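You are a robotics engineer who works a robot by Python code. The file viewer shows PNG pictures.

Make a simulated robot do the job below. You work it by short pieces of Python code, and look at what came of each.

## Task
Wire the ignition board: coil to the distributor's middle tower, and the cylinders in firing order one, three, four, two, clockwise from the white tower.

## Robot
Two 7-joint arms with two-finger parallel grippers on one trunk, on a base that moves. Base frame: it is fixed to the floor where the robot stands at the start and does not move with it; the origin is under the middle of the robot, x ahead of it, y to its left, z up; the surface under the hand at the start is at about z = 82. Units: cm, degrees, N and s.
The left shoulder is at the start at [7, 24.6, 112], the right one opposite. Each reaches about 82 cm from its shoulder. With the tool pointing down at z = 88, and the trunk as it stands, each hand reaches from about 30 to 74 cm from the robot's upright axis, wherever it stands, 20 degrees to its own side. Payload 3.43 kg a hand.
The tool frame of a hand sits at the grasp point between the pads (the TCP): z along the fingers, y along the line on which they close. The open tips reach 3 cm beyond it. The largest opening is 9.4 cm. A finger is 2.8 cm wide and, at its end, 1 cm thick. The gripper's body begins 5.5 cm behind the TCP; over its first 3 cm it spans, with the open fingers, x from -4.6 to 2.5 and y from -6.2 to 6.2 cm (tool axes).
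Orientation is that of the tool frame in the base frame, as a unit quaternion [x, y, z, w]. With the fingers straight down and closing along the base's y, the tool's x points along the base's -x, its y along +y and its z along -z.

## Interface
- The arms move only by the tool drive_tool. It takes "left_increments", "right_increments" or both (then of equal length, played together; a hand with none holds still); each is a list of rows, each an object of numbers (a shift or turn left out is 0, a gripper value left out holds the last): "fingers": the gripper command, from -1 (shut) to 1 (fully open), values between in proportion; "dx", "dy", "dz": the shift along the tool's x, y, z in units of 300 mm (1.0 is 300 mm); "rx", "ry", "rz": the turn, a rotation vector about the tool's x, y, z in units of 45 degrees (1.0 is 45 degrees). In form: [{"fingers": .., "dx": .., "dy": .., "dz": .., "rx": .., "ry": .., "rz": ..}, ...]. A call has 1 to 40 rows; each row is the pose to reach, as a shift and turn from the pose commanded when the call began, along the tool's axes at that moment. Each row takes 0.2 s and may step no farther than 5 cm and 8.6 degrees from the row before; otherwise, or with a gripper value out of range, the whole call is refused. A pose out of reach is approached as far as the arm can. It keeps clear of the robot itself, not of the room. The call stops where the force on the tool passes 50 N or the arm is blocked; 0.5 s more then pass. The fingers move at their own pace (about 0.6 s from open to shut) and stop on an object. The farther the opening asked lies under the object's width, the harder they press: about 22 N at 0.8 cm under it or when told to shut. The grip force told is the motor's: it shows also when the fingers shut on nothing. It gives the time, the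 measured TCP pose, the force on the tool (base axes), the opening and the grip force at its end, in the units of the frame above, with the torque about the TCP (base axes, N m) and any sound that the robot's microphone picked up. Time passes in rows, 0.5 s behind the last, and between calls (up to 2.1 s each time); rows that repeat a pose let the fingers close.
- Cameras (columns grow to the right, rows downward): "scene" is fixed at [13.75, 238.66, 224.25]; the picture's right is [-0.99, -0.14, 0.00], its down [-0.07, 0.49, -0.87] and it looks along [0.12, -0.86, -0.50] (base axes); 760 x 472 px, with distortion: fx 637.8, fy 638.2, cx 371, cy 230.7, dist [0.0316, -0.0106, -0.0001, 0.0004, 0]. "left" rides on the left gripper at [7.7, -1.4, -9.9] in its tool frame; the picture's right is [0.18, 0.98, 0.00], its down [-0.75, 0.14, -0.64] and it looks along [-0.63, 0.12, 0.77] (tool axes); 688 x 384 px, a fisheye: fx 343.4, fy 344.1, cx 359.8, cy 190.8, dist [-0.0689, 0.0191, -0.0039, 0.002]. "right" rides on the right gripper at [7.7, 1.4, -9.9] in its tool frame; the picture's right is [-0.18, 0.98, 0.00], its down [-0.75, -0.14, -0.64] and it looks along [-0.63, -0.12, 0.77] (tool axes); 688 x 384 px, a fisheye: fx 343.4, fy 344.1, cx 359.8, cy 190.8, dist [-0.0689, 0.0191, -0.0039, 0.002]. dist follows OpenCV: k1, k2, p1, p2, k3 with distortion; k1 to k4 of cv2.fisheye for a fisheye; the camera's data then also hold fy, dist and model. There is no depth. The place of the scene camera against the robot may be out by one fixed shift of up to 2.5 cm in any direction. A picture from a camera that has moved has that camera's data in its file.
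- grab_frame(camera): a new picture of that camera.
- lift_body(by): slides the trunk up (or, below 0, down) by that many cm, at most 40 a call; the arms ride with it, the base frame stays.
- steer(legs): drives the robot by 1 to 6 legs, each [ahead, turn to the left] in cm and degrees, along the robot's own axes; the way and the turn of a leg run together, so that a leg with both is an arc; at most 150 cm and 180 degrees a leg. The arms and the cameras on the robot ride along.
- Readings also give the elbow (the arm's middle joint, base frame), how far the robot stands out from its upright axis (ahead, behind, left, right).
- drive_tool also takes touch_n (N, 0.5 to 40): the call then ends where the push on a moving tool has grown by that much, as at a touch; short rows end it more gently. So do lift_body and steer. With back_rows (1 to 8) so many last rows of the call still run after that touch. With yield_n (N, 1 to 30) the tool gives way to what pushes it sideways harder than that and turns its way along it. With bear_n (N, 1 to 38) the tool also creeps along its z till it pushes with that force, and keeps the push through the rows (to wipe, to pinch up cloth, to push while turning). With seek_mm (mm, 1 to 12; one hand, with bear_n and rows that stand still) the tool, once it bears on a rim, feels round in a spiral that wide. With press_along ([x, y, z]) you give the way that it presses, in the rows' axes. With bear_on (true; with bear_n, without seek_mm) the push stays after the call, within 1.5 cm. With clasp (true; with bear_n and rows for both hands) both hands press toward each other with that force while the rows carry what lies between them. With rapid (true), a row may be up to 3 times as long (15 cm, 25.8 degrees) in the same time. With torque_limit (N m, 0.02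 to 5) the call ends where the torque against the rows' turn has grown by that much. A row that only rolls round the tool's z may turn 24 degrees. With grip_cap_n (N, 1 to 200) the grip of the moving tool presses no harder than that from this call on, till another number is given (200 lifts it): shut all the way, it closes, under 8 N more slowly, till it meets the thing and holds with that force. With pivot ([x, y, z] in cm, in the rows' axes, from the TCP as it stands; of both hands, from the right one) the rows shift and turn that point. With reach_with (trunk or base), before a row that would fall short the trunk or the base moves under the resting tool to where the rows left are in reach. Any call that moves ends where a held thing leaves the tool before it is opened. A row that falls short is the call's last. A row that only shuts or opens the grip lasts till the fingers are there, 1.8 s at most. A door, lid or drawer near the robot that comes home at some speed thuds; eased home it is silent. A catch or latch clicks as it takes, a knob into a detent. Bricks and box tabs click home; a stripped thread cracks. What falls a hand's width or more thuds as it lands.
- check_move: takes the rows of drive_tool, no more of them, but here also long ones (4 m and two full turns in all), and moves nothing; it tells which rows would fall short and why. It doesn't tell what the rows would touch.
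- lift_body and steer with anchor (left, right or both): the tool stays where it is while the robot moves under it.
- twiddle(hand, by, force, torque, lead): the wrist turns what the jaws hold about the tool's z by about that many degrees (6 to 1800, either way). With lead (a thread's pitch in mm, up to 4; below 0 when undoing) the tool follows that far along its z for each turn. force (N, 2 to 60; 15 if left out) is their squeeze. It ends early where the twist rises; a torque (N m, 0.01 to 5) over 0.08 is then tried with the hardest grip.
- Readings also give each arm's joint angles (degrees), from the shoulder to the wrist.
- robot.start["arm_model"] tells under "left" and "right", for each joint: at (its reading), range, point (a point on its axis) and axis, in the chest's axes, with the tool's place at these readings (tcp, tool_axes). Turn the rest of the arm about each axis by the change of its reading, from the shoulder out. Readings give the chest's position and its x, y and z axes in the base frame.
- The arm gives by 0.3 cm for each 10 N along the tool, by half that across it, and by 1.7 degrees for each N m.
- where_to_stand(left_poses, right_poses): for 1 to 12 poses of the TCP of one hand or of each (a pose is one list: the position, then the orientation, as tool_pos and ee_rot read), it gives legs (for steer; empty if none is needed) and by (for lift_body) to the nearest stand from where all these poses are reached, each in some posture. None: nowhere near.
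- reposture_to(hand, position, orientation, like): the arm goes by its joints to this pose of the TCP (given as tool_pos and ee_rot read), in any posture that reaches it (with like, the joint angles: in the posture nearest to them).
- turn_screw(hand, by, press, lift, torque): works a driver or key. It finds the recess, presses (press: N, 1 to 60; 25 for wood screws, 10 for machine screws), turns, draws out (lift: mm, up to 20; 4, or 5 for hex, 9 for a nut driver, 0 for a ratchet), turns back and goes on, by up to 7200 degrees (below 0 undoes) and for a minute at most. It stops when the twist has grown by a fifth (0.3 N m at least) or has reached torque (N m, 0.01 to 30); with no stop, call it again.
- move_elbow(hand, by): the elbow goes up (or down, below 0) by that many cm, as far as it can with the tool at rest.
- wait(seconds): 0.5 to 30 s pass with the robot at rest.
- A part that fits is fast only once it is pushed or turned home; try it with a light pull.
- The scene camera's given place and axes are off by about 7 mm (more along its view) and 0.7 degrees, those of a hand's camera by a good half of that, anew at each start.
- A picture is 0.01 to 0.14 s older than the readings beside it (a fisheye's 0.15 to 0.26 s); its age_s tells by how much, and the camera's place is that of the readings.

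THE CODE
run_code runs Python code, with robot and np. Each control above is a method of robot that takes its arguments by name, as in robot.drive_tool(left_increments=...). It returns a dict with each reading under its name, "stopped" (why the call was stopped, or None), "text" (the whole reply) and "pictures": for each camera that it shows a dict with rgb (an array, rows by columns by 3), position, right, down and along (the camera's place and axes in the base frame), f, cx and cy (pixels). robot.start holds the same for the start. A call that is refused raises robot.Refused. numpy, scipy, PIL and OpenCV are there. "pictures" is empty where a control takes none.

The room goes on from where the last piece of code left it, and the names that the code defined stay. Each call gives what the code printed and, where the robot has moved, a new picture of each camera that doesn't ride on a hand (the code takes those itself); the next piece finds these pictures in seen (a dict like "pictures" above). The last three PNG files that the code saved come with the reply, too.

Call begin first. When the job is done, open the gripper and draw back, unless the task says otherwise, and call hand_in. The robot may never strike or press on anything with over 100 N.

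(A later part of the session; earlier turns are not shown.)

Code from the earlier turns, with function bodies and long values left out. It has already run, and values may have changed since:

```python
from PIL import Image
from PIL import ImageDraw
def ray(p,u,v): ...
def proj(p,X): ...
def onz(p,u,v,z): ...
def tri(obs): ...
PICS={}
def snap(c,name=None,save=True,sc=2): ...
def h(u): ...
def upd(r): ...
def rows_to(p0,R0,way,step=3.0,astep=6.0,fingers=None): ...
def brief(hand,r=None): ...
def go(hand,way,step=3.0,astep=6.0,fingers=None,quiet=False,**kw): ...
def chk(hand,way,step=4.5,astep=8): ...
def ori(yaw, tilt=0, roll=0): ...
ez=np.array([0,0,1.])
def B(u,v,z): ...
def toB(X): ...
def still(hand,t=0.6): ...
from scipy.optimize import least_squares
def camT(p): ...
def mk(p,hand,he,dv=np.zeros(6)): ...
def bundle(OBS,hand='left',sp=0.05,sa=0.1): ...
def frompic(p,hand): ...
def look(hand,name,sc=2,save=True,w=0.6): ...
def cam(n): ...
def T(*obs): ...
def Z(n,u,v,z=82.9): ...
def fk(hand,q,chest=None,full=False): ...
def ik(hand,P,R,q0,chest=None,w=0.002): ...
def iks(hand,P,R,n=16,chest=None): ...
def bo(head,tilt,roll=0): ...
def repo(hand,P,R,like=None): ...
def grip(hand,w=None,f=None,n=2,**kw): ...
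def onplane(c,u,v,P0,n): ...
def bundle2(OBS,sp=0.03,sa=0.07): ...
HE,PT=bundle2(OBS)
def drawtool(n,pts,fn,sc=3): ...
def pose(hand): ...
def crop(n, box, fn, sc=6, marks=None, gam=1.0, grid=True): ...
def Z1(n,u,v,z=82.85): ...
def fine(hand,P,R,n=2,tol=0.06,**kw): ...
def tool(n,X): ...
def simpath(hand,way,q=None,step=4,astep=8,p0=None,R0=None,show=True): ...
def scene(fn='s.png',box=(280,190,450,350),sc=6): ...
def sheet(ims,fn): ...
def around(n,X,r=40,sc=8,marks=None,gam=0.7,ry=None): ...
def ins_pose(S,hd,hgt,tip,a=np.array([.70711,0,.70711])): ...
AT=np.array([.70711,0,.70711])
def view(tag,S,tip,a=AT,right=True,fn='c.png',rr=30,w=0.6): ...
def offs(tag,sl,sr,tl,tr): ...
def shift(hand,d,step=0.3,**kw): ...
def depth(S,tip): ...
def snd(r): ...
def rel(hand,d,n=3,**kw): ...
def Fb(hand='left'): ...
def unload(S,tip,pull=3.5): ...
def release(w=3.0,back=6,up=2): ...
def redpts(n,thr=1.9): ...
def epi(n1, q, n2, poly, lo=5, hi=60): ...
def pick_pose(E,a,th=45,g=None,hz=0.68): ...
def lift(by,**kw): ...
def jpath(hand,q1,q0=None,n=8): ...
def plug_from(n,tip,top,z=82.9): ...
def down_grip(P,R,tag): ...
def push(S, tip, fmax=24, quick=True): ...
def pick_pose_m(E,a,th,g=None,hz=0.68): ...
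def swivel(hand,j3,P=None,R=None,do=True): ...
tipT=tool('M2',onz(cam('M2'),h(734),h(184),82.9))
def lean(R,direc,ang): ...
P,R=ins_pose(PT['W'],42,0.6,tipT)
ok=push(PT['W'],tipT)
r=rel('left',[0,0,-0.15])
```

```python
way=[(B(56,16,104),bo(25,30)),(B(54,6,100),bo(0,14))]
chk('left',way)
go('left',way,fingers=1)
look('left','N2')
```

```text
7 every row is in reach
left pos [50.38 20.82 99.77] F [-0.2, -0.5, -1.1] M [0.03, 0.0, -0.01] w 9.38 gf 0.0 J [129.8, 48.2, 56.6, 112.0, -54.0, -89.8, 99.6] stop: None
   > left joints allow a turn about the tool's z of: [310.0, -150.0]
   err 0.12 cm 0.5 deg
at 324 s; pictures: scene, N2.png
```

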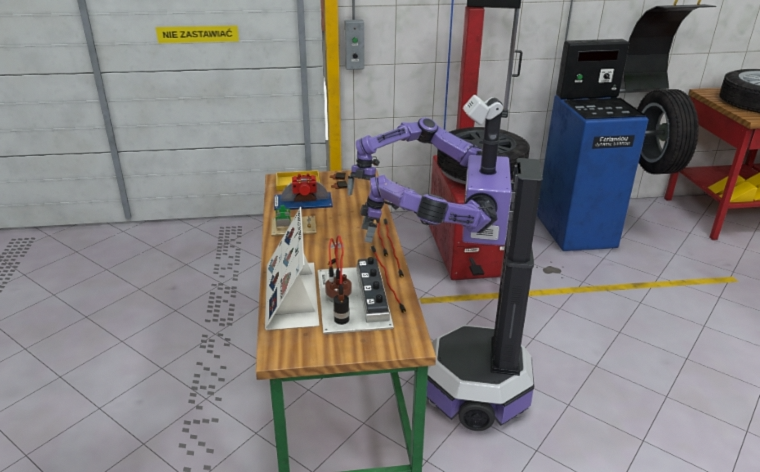

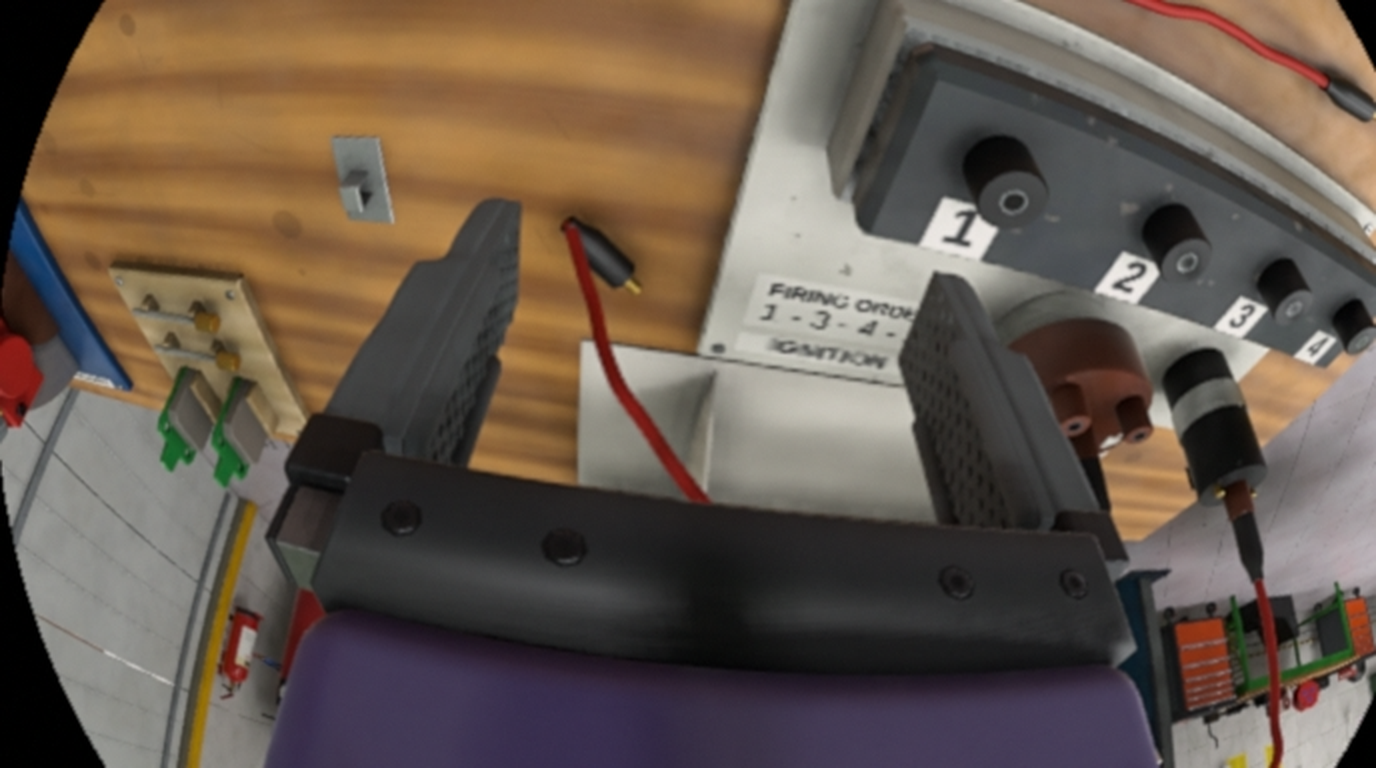

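```python
print(T(('N2',570,224),('N1r',745,286)),Z('N2',640,291))
poly=[(745,286),(752,320),(762,360),(780,412),(796,462)]
for q in [(583,268),(594,305),(600,335),(615,378),(650,432)]: print(q,epi('N2',q,'N1r',poly))
```

```text
(array([66.41,  0.15, 82.82]), [array([0. , 0.7]), array([ 0.2, -0.5])]) [70.34  4.08 82.9 ]
(583, 268) (array([66.94,  1.24, 85.12]), np.float64(0.2))
(594, 305) (array([67.2 ,  2.11, 87.13]), np.float64(0.1))
(600, 335) (array([67.15,  2.65, 88.88]), np.float64(0.4))
(615, 378) (array([67.21,  3.61, 91.03]), np.float64(0.4))
(650, 432) (array([67.75,  5.35, 93.11]), np.float64(0.1))
at 324 s; pictures: none, as the robot has not moved
```

```python
go('left',(B(50,22,102),bo(-20,20)),quiet=True)
Gc=B(67.17,2.4,88.0);Rr=bo(52,52);zt=Rr.apply([0,0,1]);Pr=Gc-zt*1.8
way=[(Pr-zt*10+[0,0,3],Rr),(Pr-zt*4.5,Rr)]
chk('right',way+[(Pr,Rr),(B(61,2,104),bo(52,38))])
go('right',way,fingers=3.6/4.7-1)
look('right','N3r');look('left','N3',w=0)
def mark(n,pts,fn,sc=2):
    p=PICS[n];c=cam(n);im=Image.fromarray(p['rgb']).resize((688*sc,384*sc),Image.LANCZOS);d=ImageDraw.Draw(im)
    for X in pts:
        u,v=(proj(c,X)+0.5)*sc-0.5;d.ellipse([u-3,v-3,u+3,v+3],outline='cyan')
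    im.save(fn)
mark('N3r',[Gc],'N3r.png')
```

```text
12 every row is in reach
right pos [62.04 16.28 91.9 ] F [0.1, 0.0, 0.1] M [0.03, -0.01, 0.02] w 3.66 gf 0.1 J [86.9, 3.7, 80.2, 60.5, -60.7, -34.0, -14.0] stop: None
   > right joints allow a turn about the tool's z of: [250.0, -160.0]
   err 0.10 cm 0.3 deg
at 330 s; pictures: scene, N3.png, N3r.png
```

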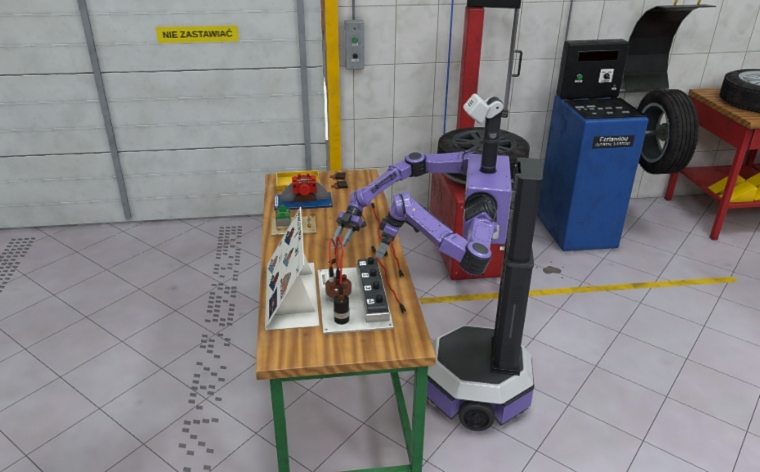

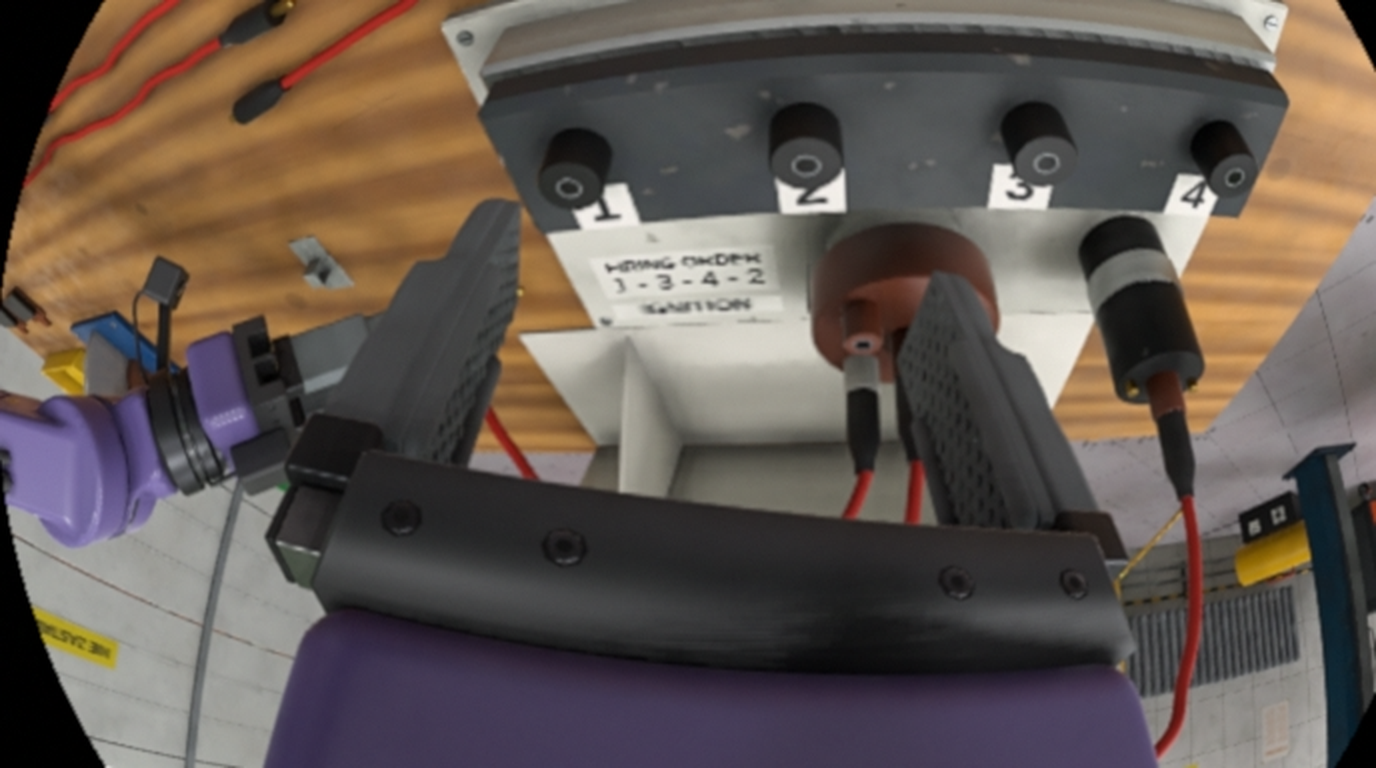

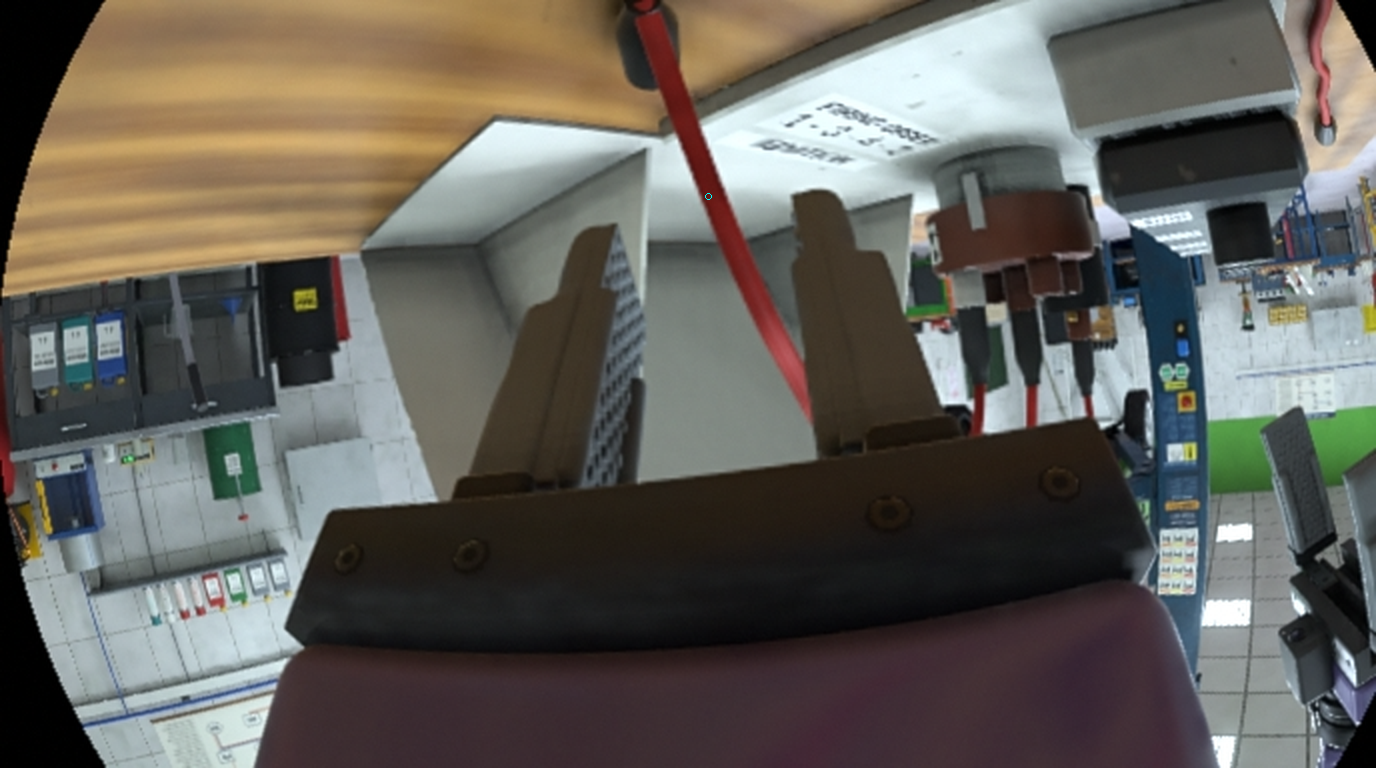

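```python
go('right',(Pr,Rr),step=0.8,quiet=True)
grip('right',f=-1,n=6,grip_cap_n=10)
go('right',[(Pr+[0,0,6],Rr),(B(62,2,104),bo(55,38))],step=0.8,astep=2)
still('right',2)
look('right','N4r');look('left','N4',w=0);scene()
```

```text
right pos [63.59 19.42 89.17] F [0.2, 0.1, 0.2] M [-0.03, 0.0, 0.03] w 0.66 gf 9.0 J [81.5, -7.0, 83.4, 43.5, -56.8, -37.3, -22.8] stop: None
   > right joints allow a turn about the tool's z of: [240.0, -150.0]
right pos [ 58.94  18.76 103.9 ] F [-0.6, 0.5, 0.0] M [-0.03, 0.01, 0.04] w 0.66 gf 8.5 J [102.4, -5.0, 82.9, 53.6, -47.8, -63.0, 0.3] stop: None
   > right joints allow a turn about the tool's z of: [200.0, -180.0]
   err 0.39 cm 0.4 deg
at 343 s; pictures: scene, N4r.png, N4.png, s.png
```

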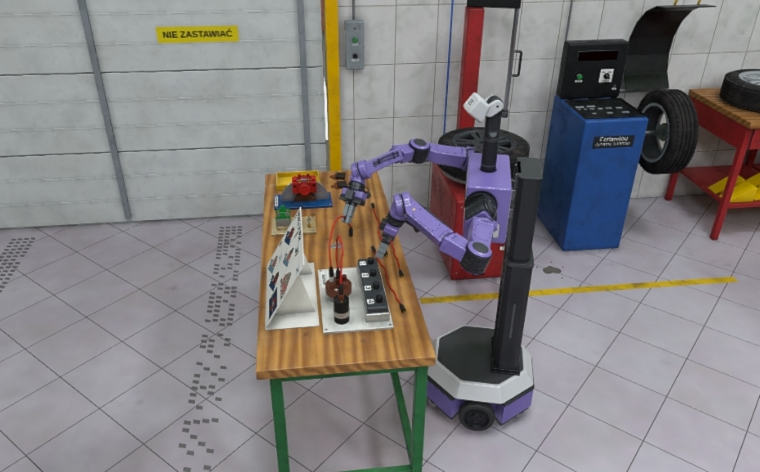

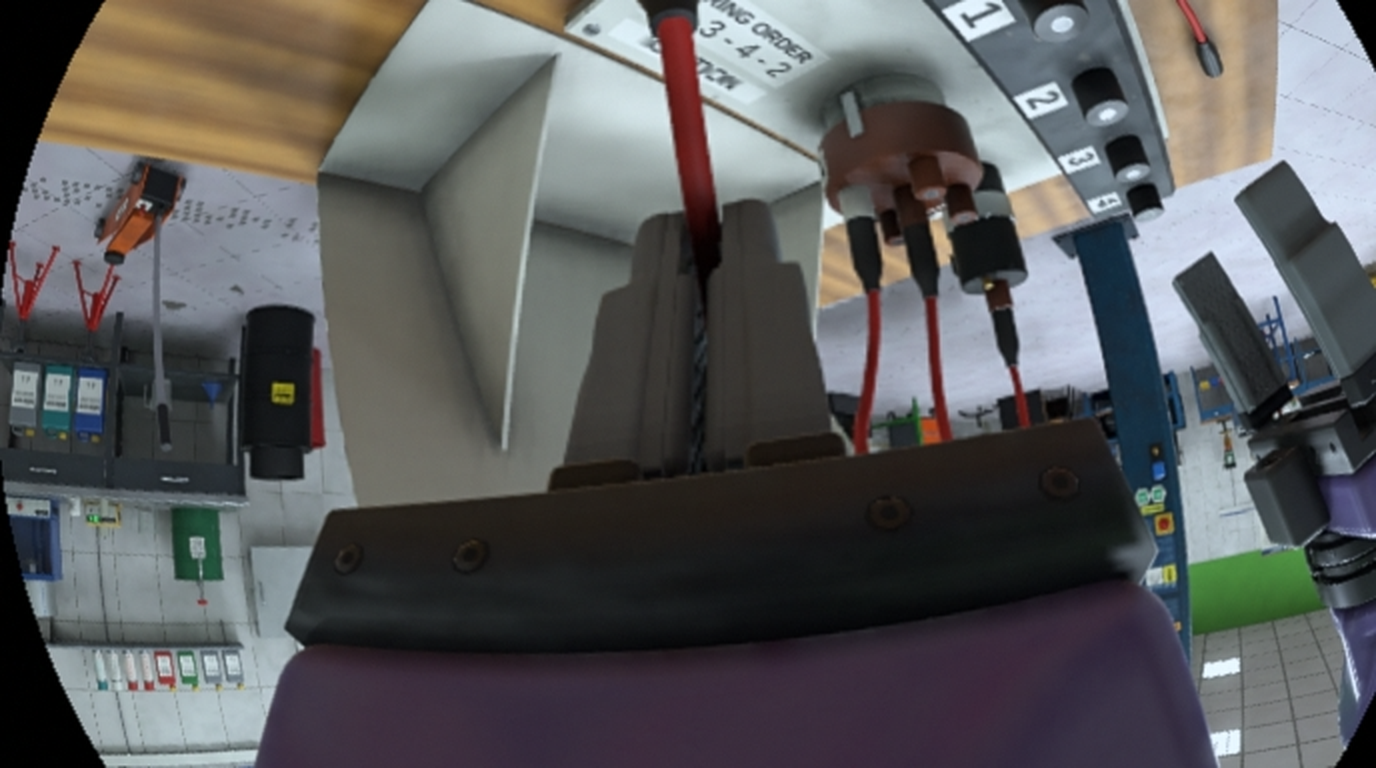

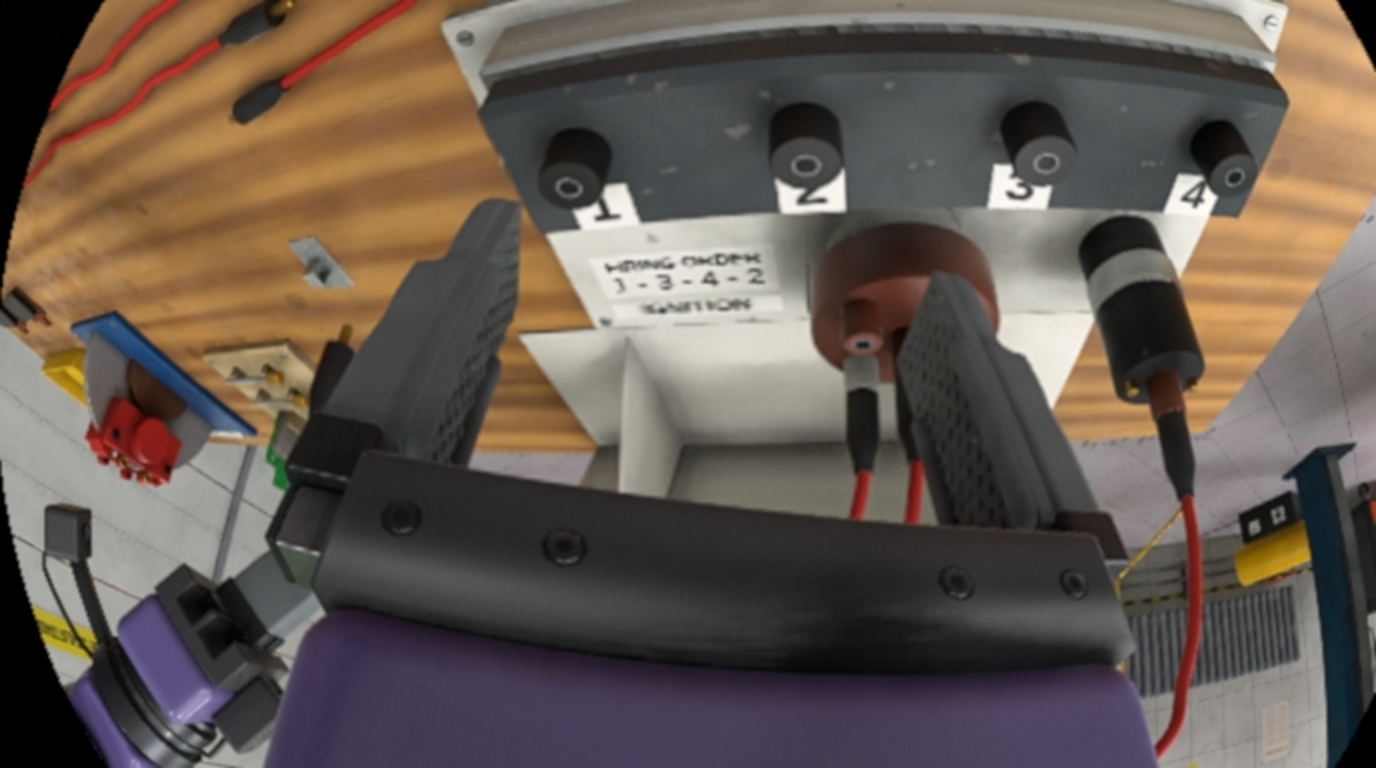

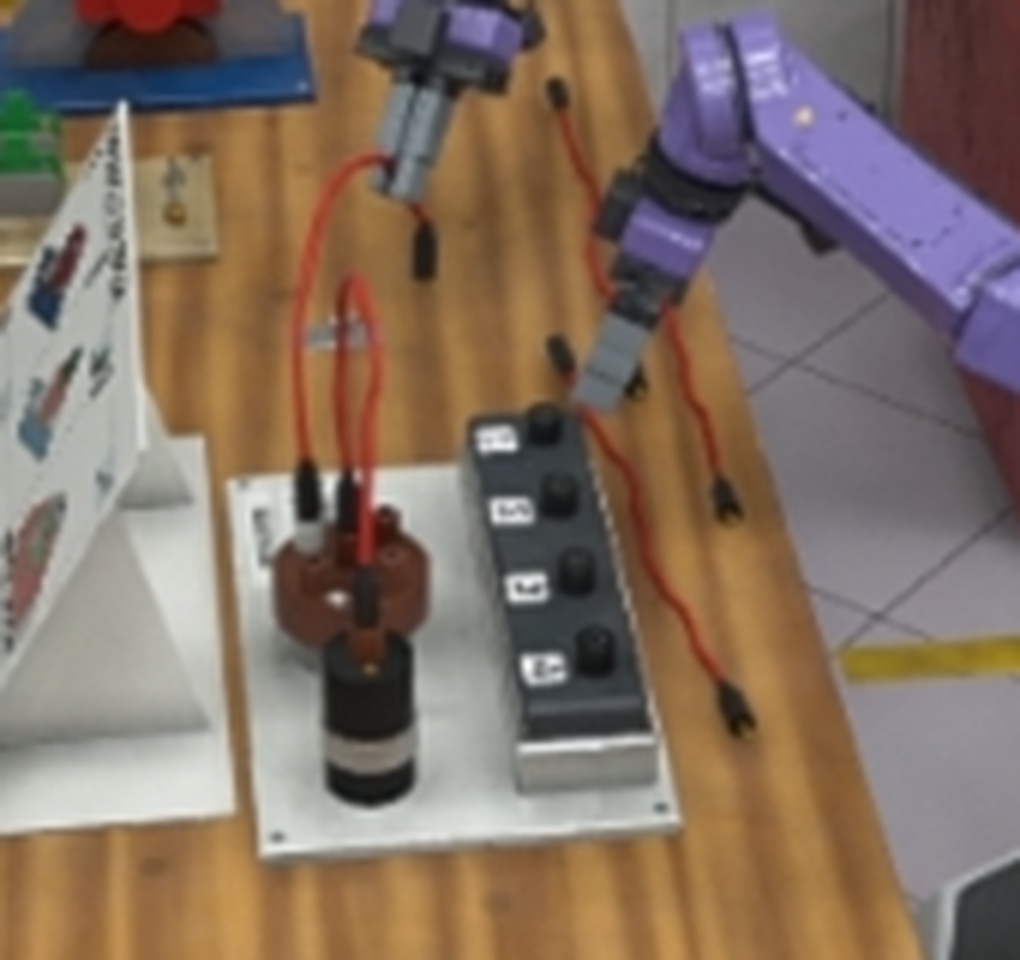

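```python
def vert_fit(obs,x0):
    # obs: (picture, distance from the pin's tip, u2, v2)
    f=lambda x:np.concatenate([proj(cam(n),x+k*ez)-[h(u),h(v)] for n,k,u,v in obs])
    s=least_squares(f,x0);print('tip',toB(s.x),s.fun.round(1));return s.x
Xt=vert_fit([('N4',0,347,325),('N4r',5.83,676,17)],B(61,1,92))
th=60;a60=np.array([np.sin(np.radians(th)),0,np.cos(np.radians(th))]);n60=np.array([a60[2],0,-a60[0]])
lead_corner=np.array([1.35,0,3.05])
tip60=lead_corner+a60*(0.15+1.43)-n60*0.1
print(tip60, 'axis passes z=',tip60-a60*2.9)
PL,RL=ins_pose(Xt,-32,0,tip60,a60);zt=RL.apply([0,0,1]);zh=zt*[1,1,0];zh/=np.linalg.norm(zh)
print(toB(PL))
way=[(PL-zh*9+[0,0,3],RL),(PL-zh*5,RL)]
chk('left',way+[(PL,RL)])
```

```text
tip [60.14  0.08 92.12] [ 0.   0.1  0.  -0. ]
[2.67 0.   3.93] axis passes z= [0.16 0.   2.48]
[58.39  1.17 96.4 ]
10 left hand would fall short: row 5, 6 (row 5: joint 4 at its end (1 is at the shoulder); short by 1.7 cm and 5.0 degrees; another posture of the arm reaches the last pose; with reach_with the robot looks for a place from which the rows are in reach)
at 345 s; pictures: scene
```

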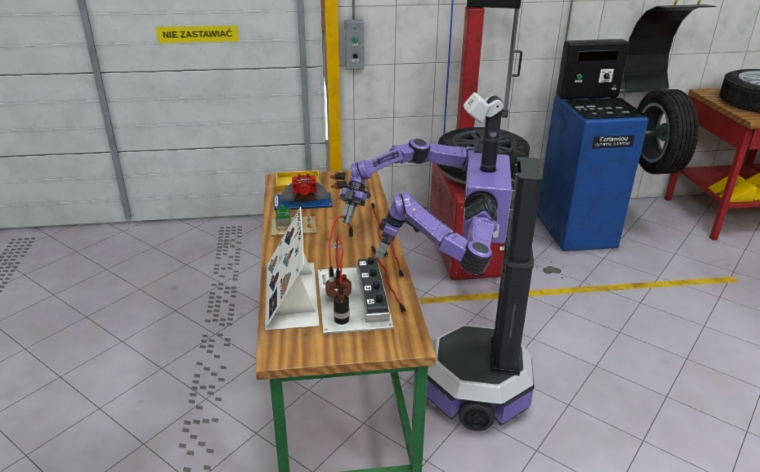

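```python
PL,RL=ins_pose(Xt,-45,0,tip60,a60);zt=RL.apply([0,0,1]);zh=zt*[1,1,0];zh/=np.linalg.norm(zh)
way=[(PL-zh*7+[0,0,4],bo(-40,40)),(PL-zh*5+[0,0,1],RL)]
r=chk('left',way+[(PL,RL)])
if 'every row' in r['text']:
    go('left',way,step=2,astep=4,fingers=4.2/4.7-1)
    look('left','N5');mark('N5',[Xt,Xt+1.43*ez,Xt+5.83*ez],'N5.png');scene()
```

```text
9 every row is in reach
left pos [52.11 20.26 97.14] F [-0.2, -0.4, -0.3] M [0.01, -0.02, 0.0] w 4.19 gf 0.1 J [118.0, 76.9, 50.8, 131.7, -133.6, -32.9, 66.3] stop: None
   > left joints allow a turn about the tool's z of: [280.0, -110.0]
   err 0.32 cm 0.3 deg
at 349 s; pictures: scene, N5.png, s.png
```

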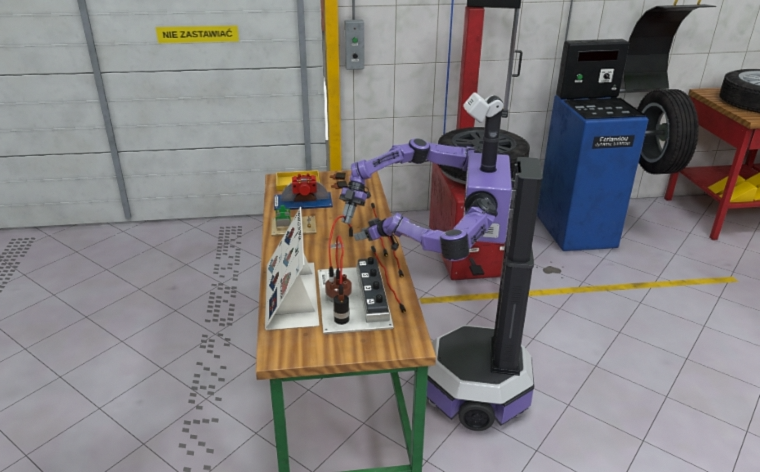

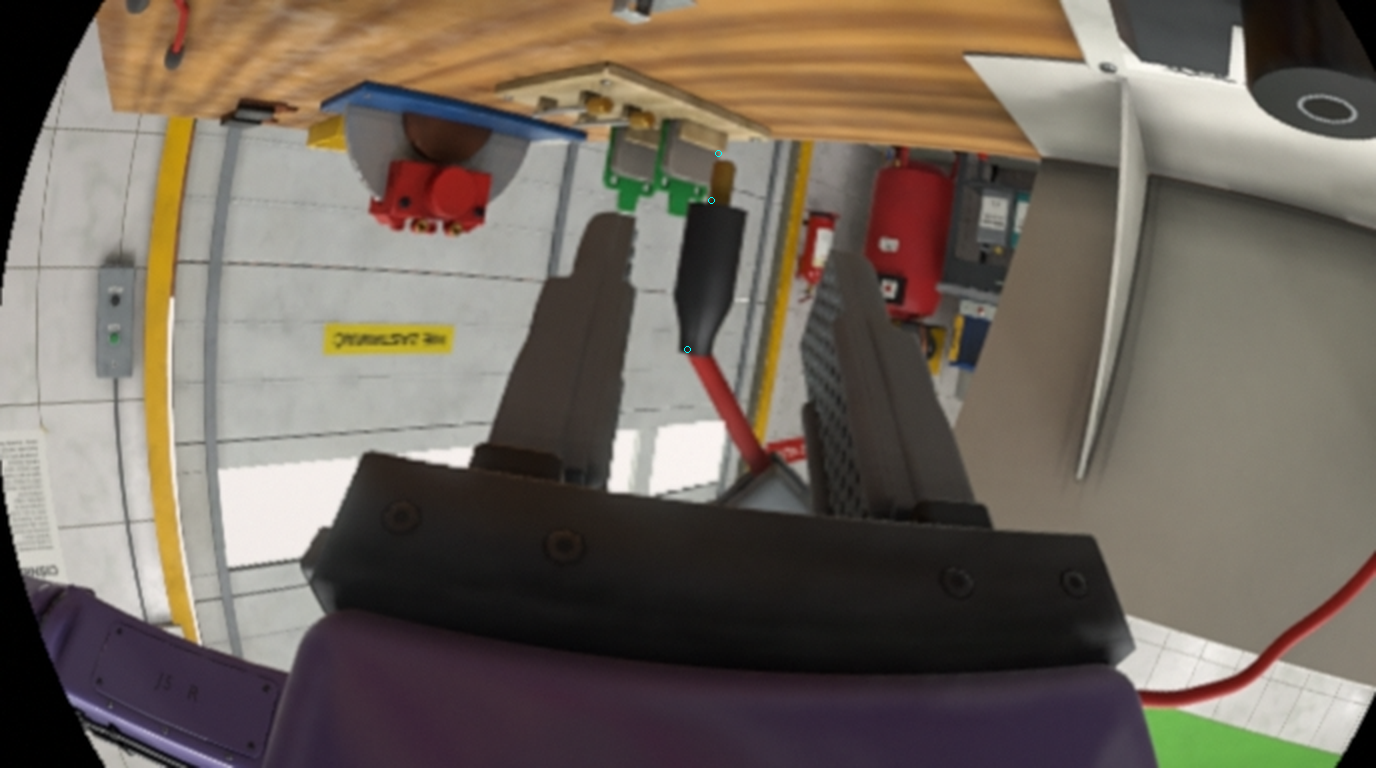

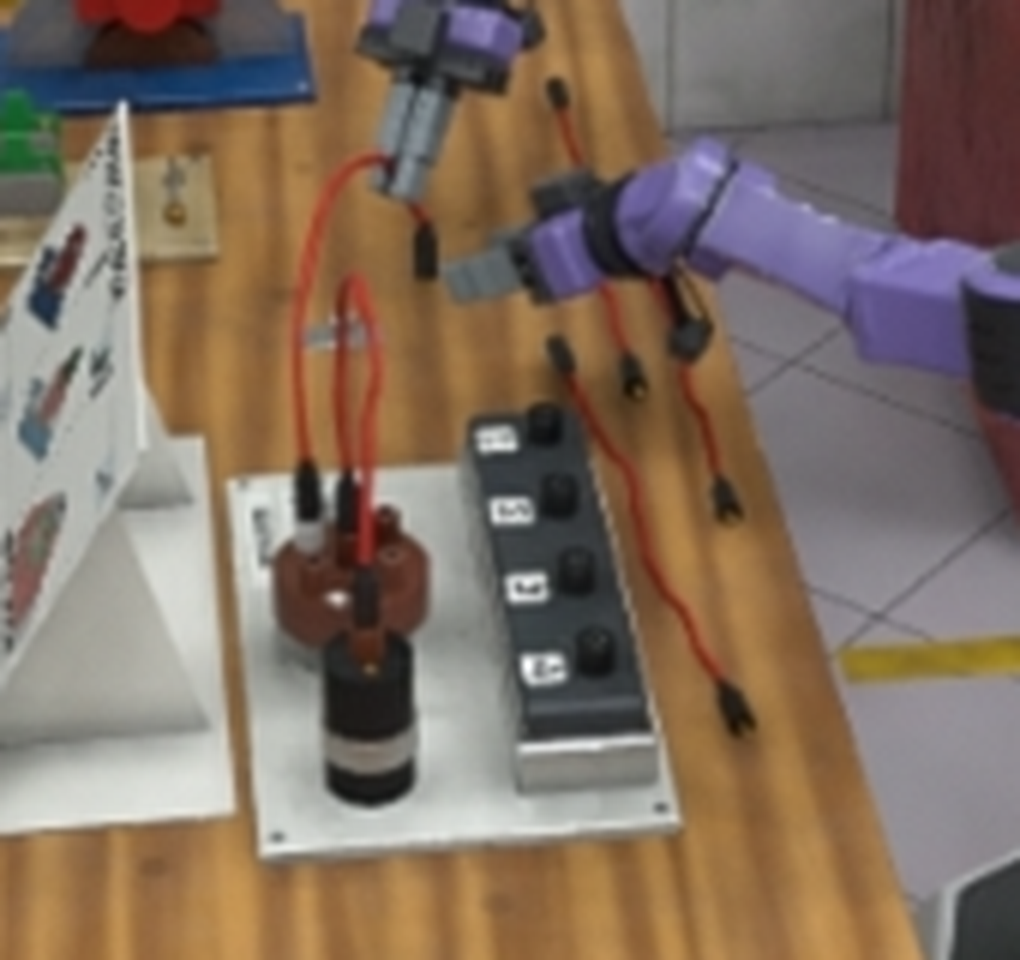

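```python
Xt=vert_fit([('N4',0,347,325),('N4r',5.83,676,17),('N5',0,725,160),('N5',5.83,695,354)],Xt)
PL,RL=ins_pose(Xt,-45,0,tip60,a60)
go('left',(PL,RL),step=0.8,astep=3,touch_n=3)
look('left','N6');look('right','N6r',w=0)
tp,tR=PICS['N6']['tp'],PICS['N6']['tR'];mark('N6',[tp+tR.apply(tip60-k*a60) for k in (0,1.43,5.83)],'N6.png')
```

```text
tip [60.23  0.18 92.17] [ 1.   0.8  0.4  2.9 -0.9 -2.4 -1.8 -1.3]
left pos [56.11 17.86 96.31] F [0.1, 0.7, -0.3] M [-0.01, 0.01, 0.04] w 4.19 gf 0.2 J [112.9, 66.0, 54.5, 122.9, -138.2, -30.3, 74.0] stop: None
   > left joints allow a turn about the tool's z of: [280.0, -110.0]
   err 0.09 cm 0.3 deg
at 352 s; pictures: scene, N6r.png, N6.png
```

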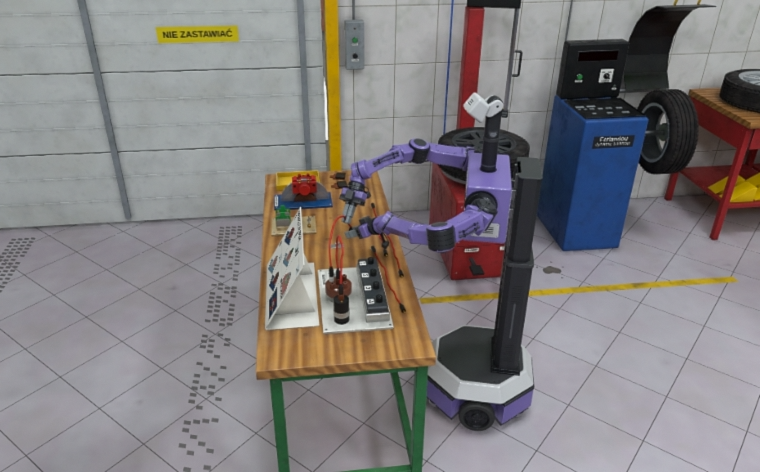

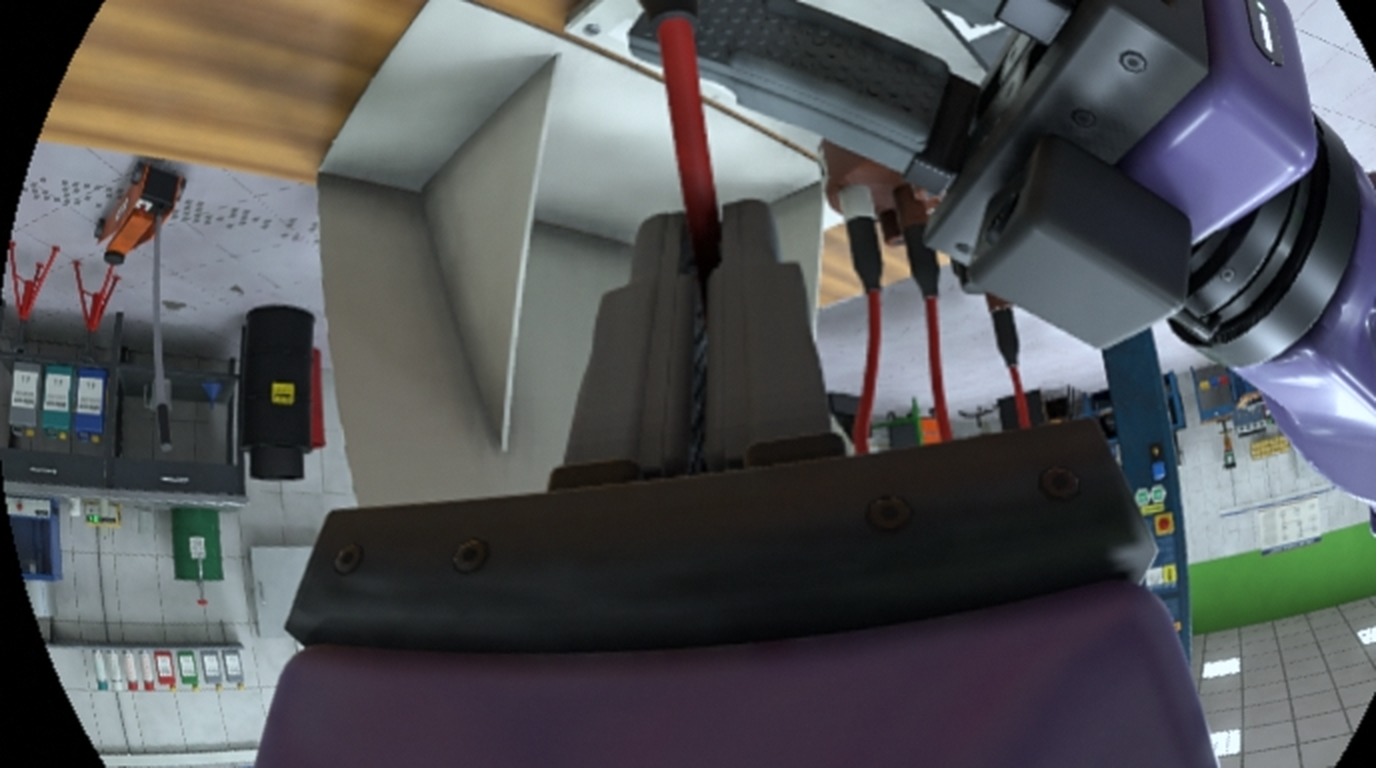

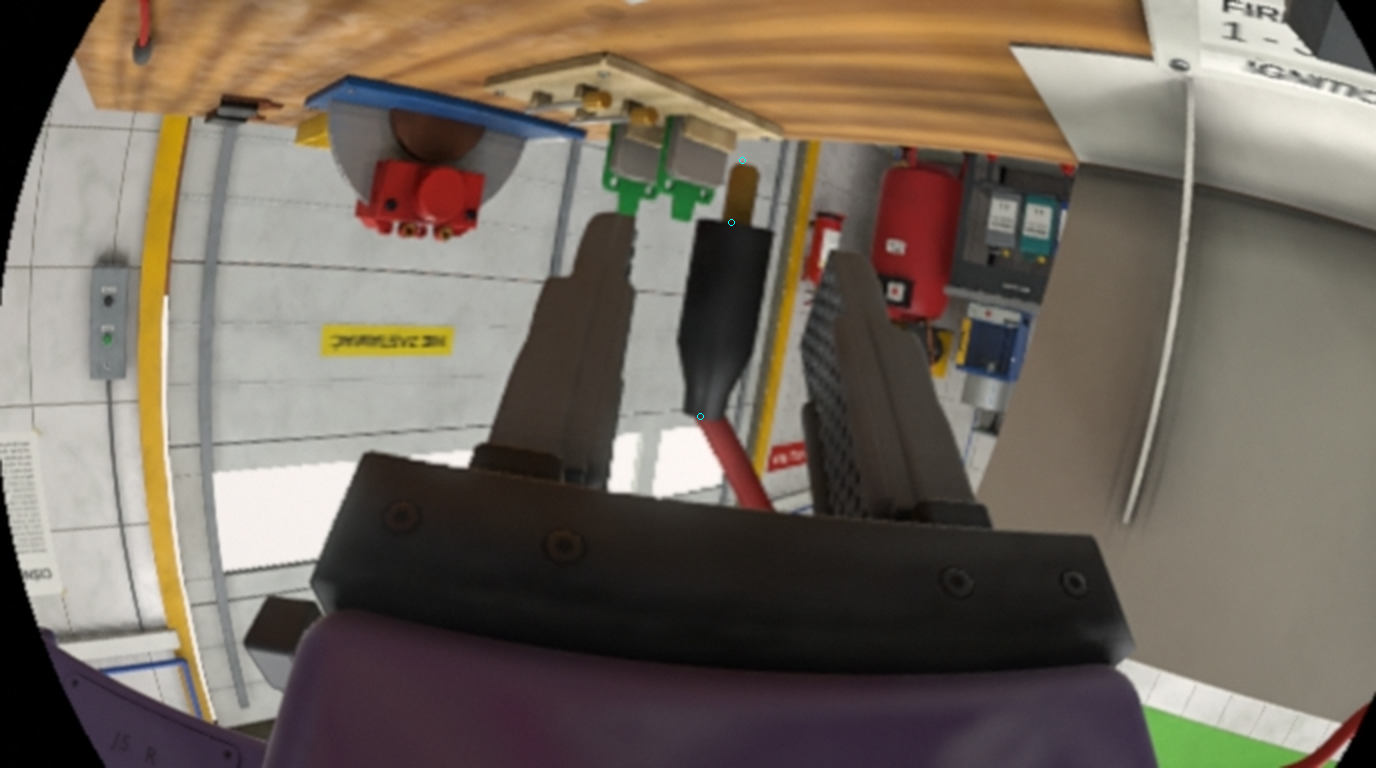

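```python
shift('left',zh*0.25,quiet=True)
grip('left',f=-1,n=3)
grip('right',4,grip_cap_n=200)
p,r=pose('right');z=r.apply([0,0,1])
go('right',[(p-z*6,r),(B(50,-14,104),bo(52,38))],step=1.2,fingers=4/4.7-1)
grip('right',f=1)
look('left','N7');look('right','N7r',w=0)
tp,tR=PICS['N7']['tp'],PICS['N7']['tR'];m=[tp+tR.apply(tip60-k*a60) for k in (0,1.43,5.83)]
sheet([around('N7',tp+tR.apply(tip60-2.9*a60),45,6,m,ry=75),around('N7r',tp+tR.apply(tip60-2.9*a60),45,8,m,ry=56)],'c.png')
```

```text
left pos [56.43 17.8  96.32] F [0.2, -1.0, 0.4] M [0.04, 0.0, 0.01] w 1.63 gf 22.6 J [112.6, 65.4, 54.6, 122.3, -138.3, -30.0, 74.2] stop: None
   > left joints allow a turn about the tool's z of: [280.0, -110.0]
right pos [ 58.98  18.78 103.85] F [-0.2, 0.8, 0.8] M [0.02, 0.0, 0.0] w 3.94 gf 0.0 J [102.3, -5.1, 82.9, 53.4, -47.8, -63.0, 0.1] stop: None
   > right joints allow a turn about the tool's z of: [200.0, -180.0]
right pos [ 52.04   0.49 104.12] F [0.3, -0.6, -0.6] M [0.01, 0.01, 0.01] w 3.94 gf 0.2 J [111.4, 36.4, 77.1, 103.4, -55.7, -56.0, 10.2] stop: None
   > right joints allow a turn about the tool's z of: [250.0, -190.0]
   err 0.09 cm 0.5 deg
right pos [ 52.09   0.47 104.11] F [0.6, -0.1, 0.1] M [0.01, 0.0, 0.01] w 9.4 gf 0.1 J [111.4, 36.2, 77.1, 103.1, -55.0, -56.3, 10.1] stop: None
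   > right joints allow a turn about the tool's z of: [250.0, -190.0]
at 361 s; pictures: scene, N7.png, N7r.png, c.png
```

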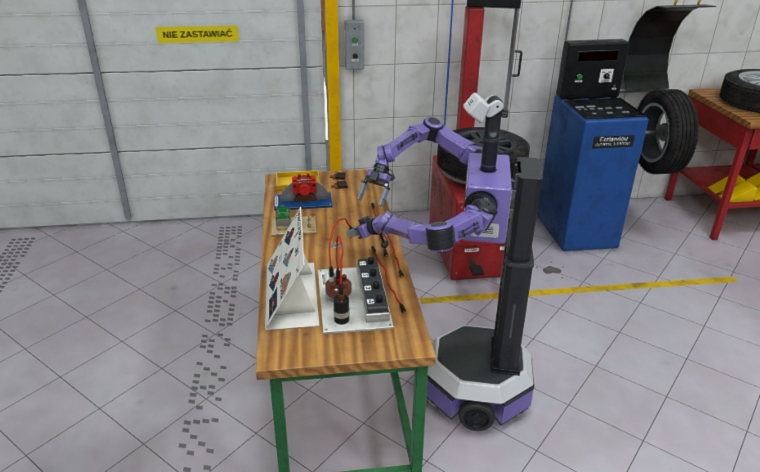

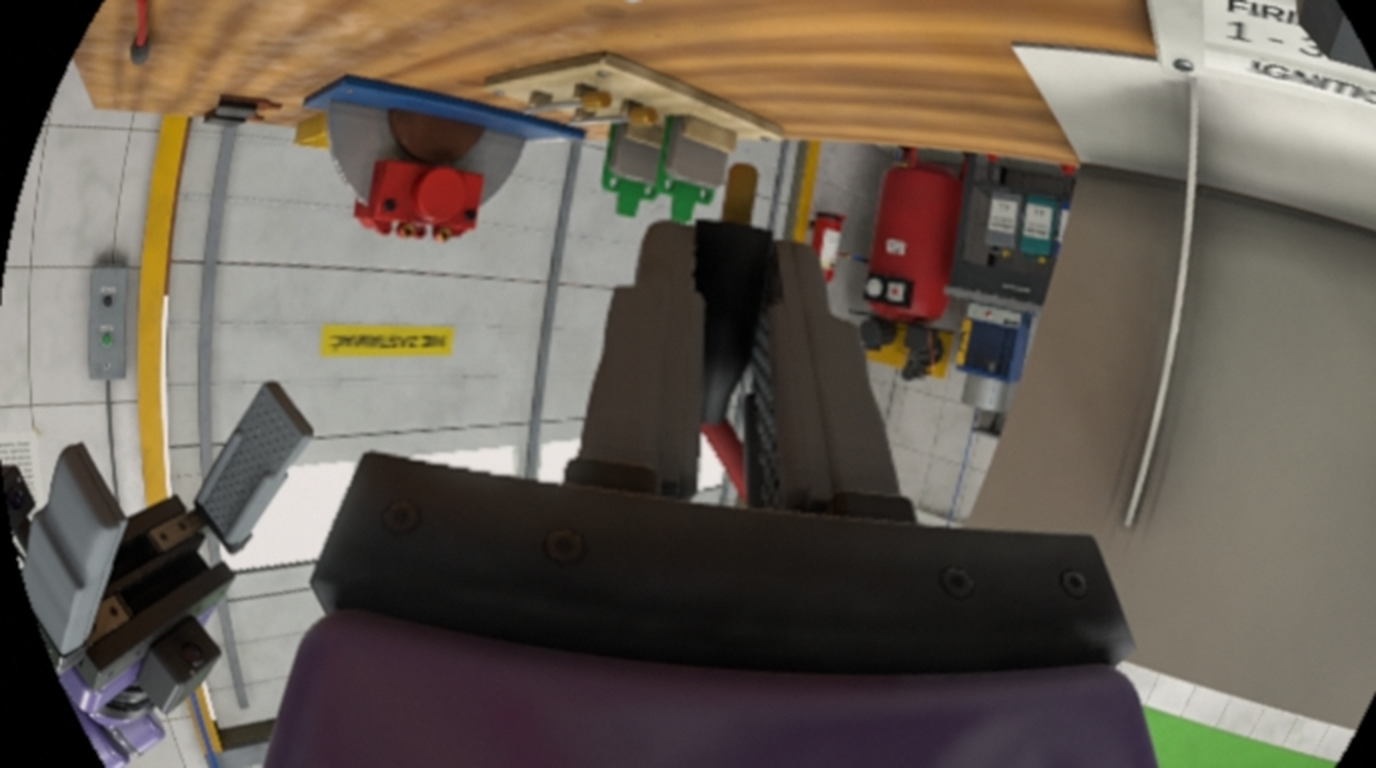

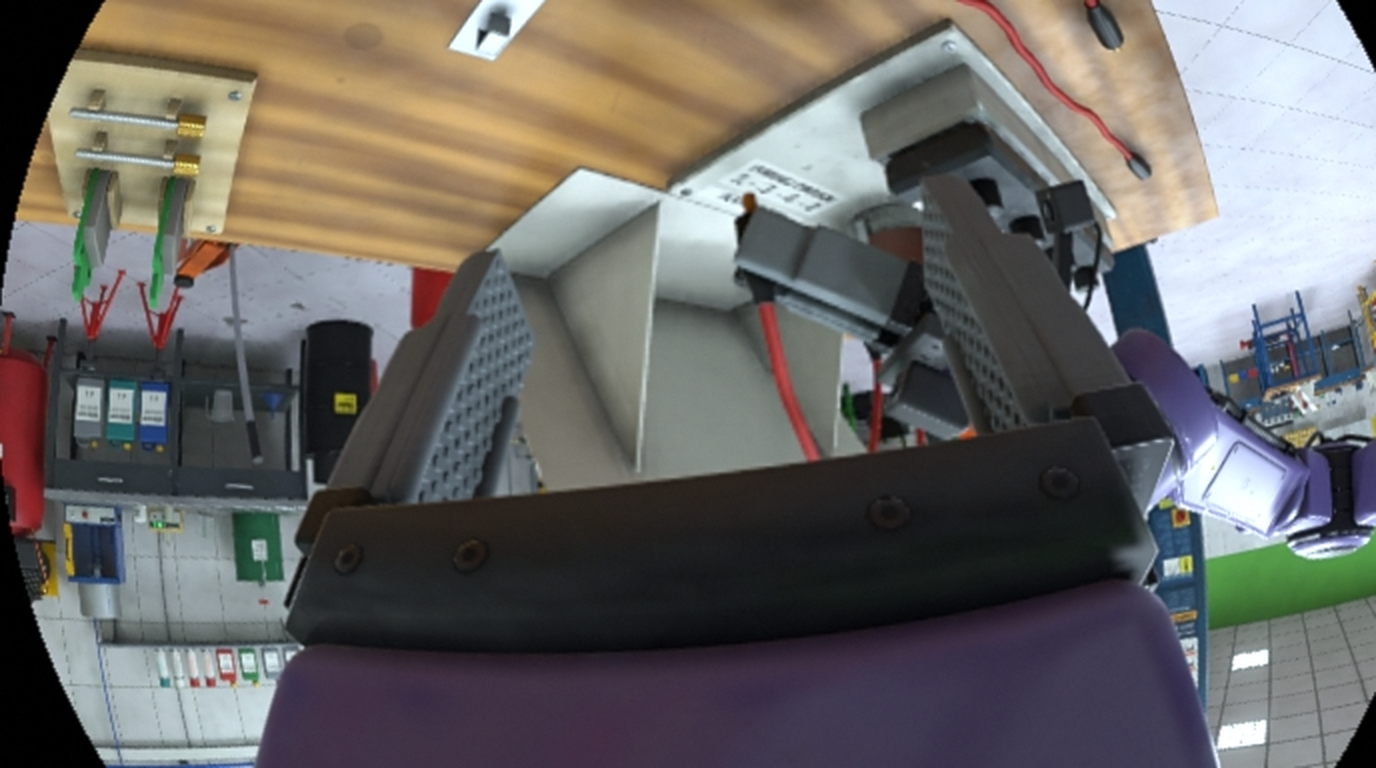

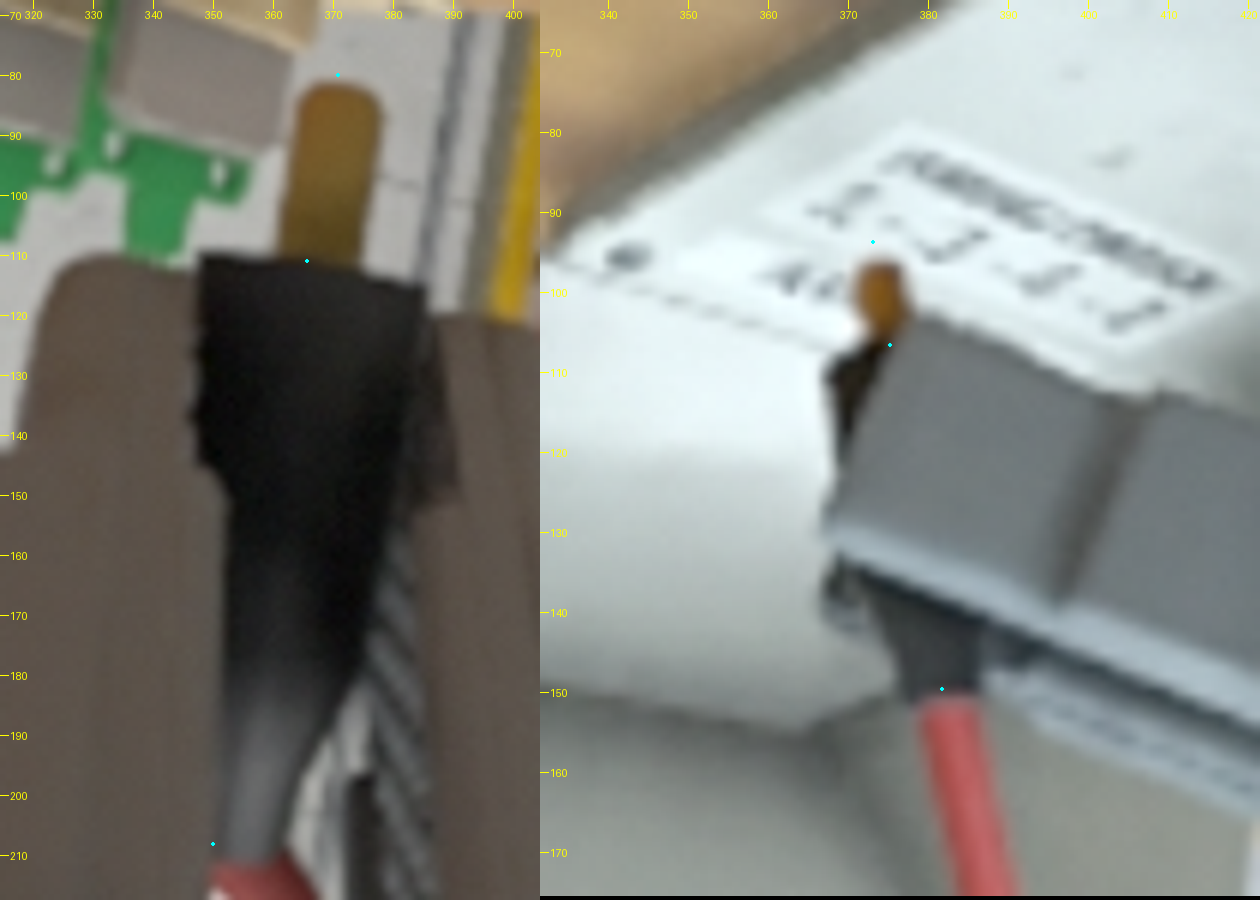

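```python
def inhand(tag,tl,tr,ol,orr):
    t,r1=tri([(cam(tag),*tl),(cam(tag+'r'),*tr)]);o,r2=tri([(cam(tag),*ol),(cam(tag+'r'),*orr)])
    t=tool(tag,t);o=tool(tag,o);a=(t-o);L=np.linalg.norm(a);a/=L
    print('tip',t,'top',o,'L %.2f'%L,'a',a,'theta %.1f'%np.degrees(np.arctan2(a[0],a[2])),r1,r2);return t,a
tipT,aT=inhand('N7',(371.2,81.3),(373.5,95.8),(352.8,209),(382,150.8))
aT[1]=0;aT/=np.linalg.norm(aT)
P,R=ins_pose(PT['P1'],-55,3,tipT,aT)
way=[(B(55,8,100),bo(-50,60)),(P+[0,0,1.5],R),(P,R)]
r=chk('left',way+[(P-[0,0,5],R)])
if 'every row' in r['text']:
    go('left',way,step=1,astep=3)
    go('right',(B(52,-6,103),bo(72,40)),quiet=True)
    look('left','N8');look('right','N8r',w=0);scene()
```

```text
tip [2.57 0.06 3.85] top [-2.41  0.14  0.98] L 5.75 a [ 0.87 -0.01  0.5 ] theta 60.1 [array([0.5, 1.5]), array([-0. , -0.7])] [array([0.1, 0.5]), array([-0.1, -0.2])]
8 every row is in reach
left pos [46.38 30.91 98.72] F [0.0, -0.5, -0.2] M [0.01, 0.02, -0.03] w 1.62 gf 21.6 J [132.2, 111.4, 47.2, 131.1, -70.6, -46.1, -11.0] stop: None
   > left joints allow a turn about the tool's z of: [170.0, -190.0]
   err 0.24 cm 0.3 deg
at 367 s; pictures: scene, N8.png, N8r.png, s.png
```

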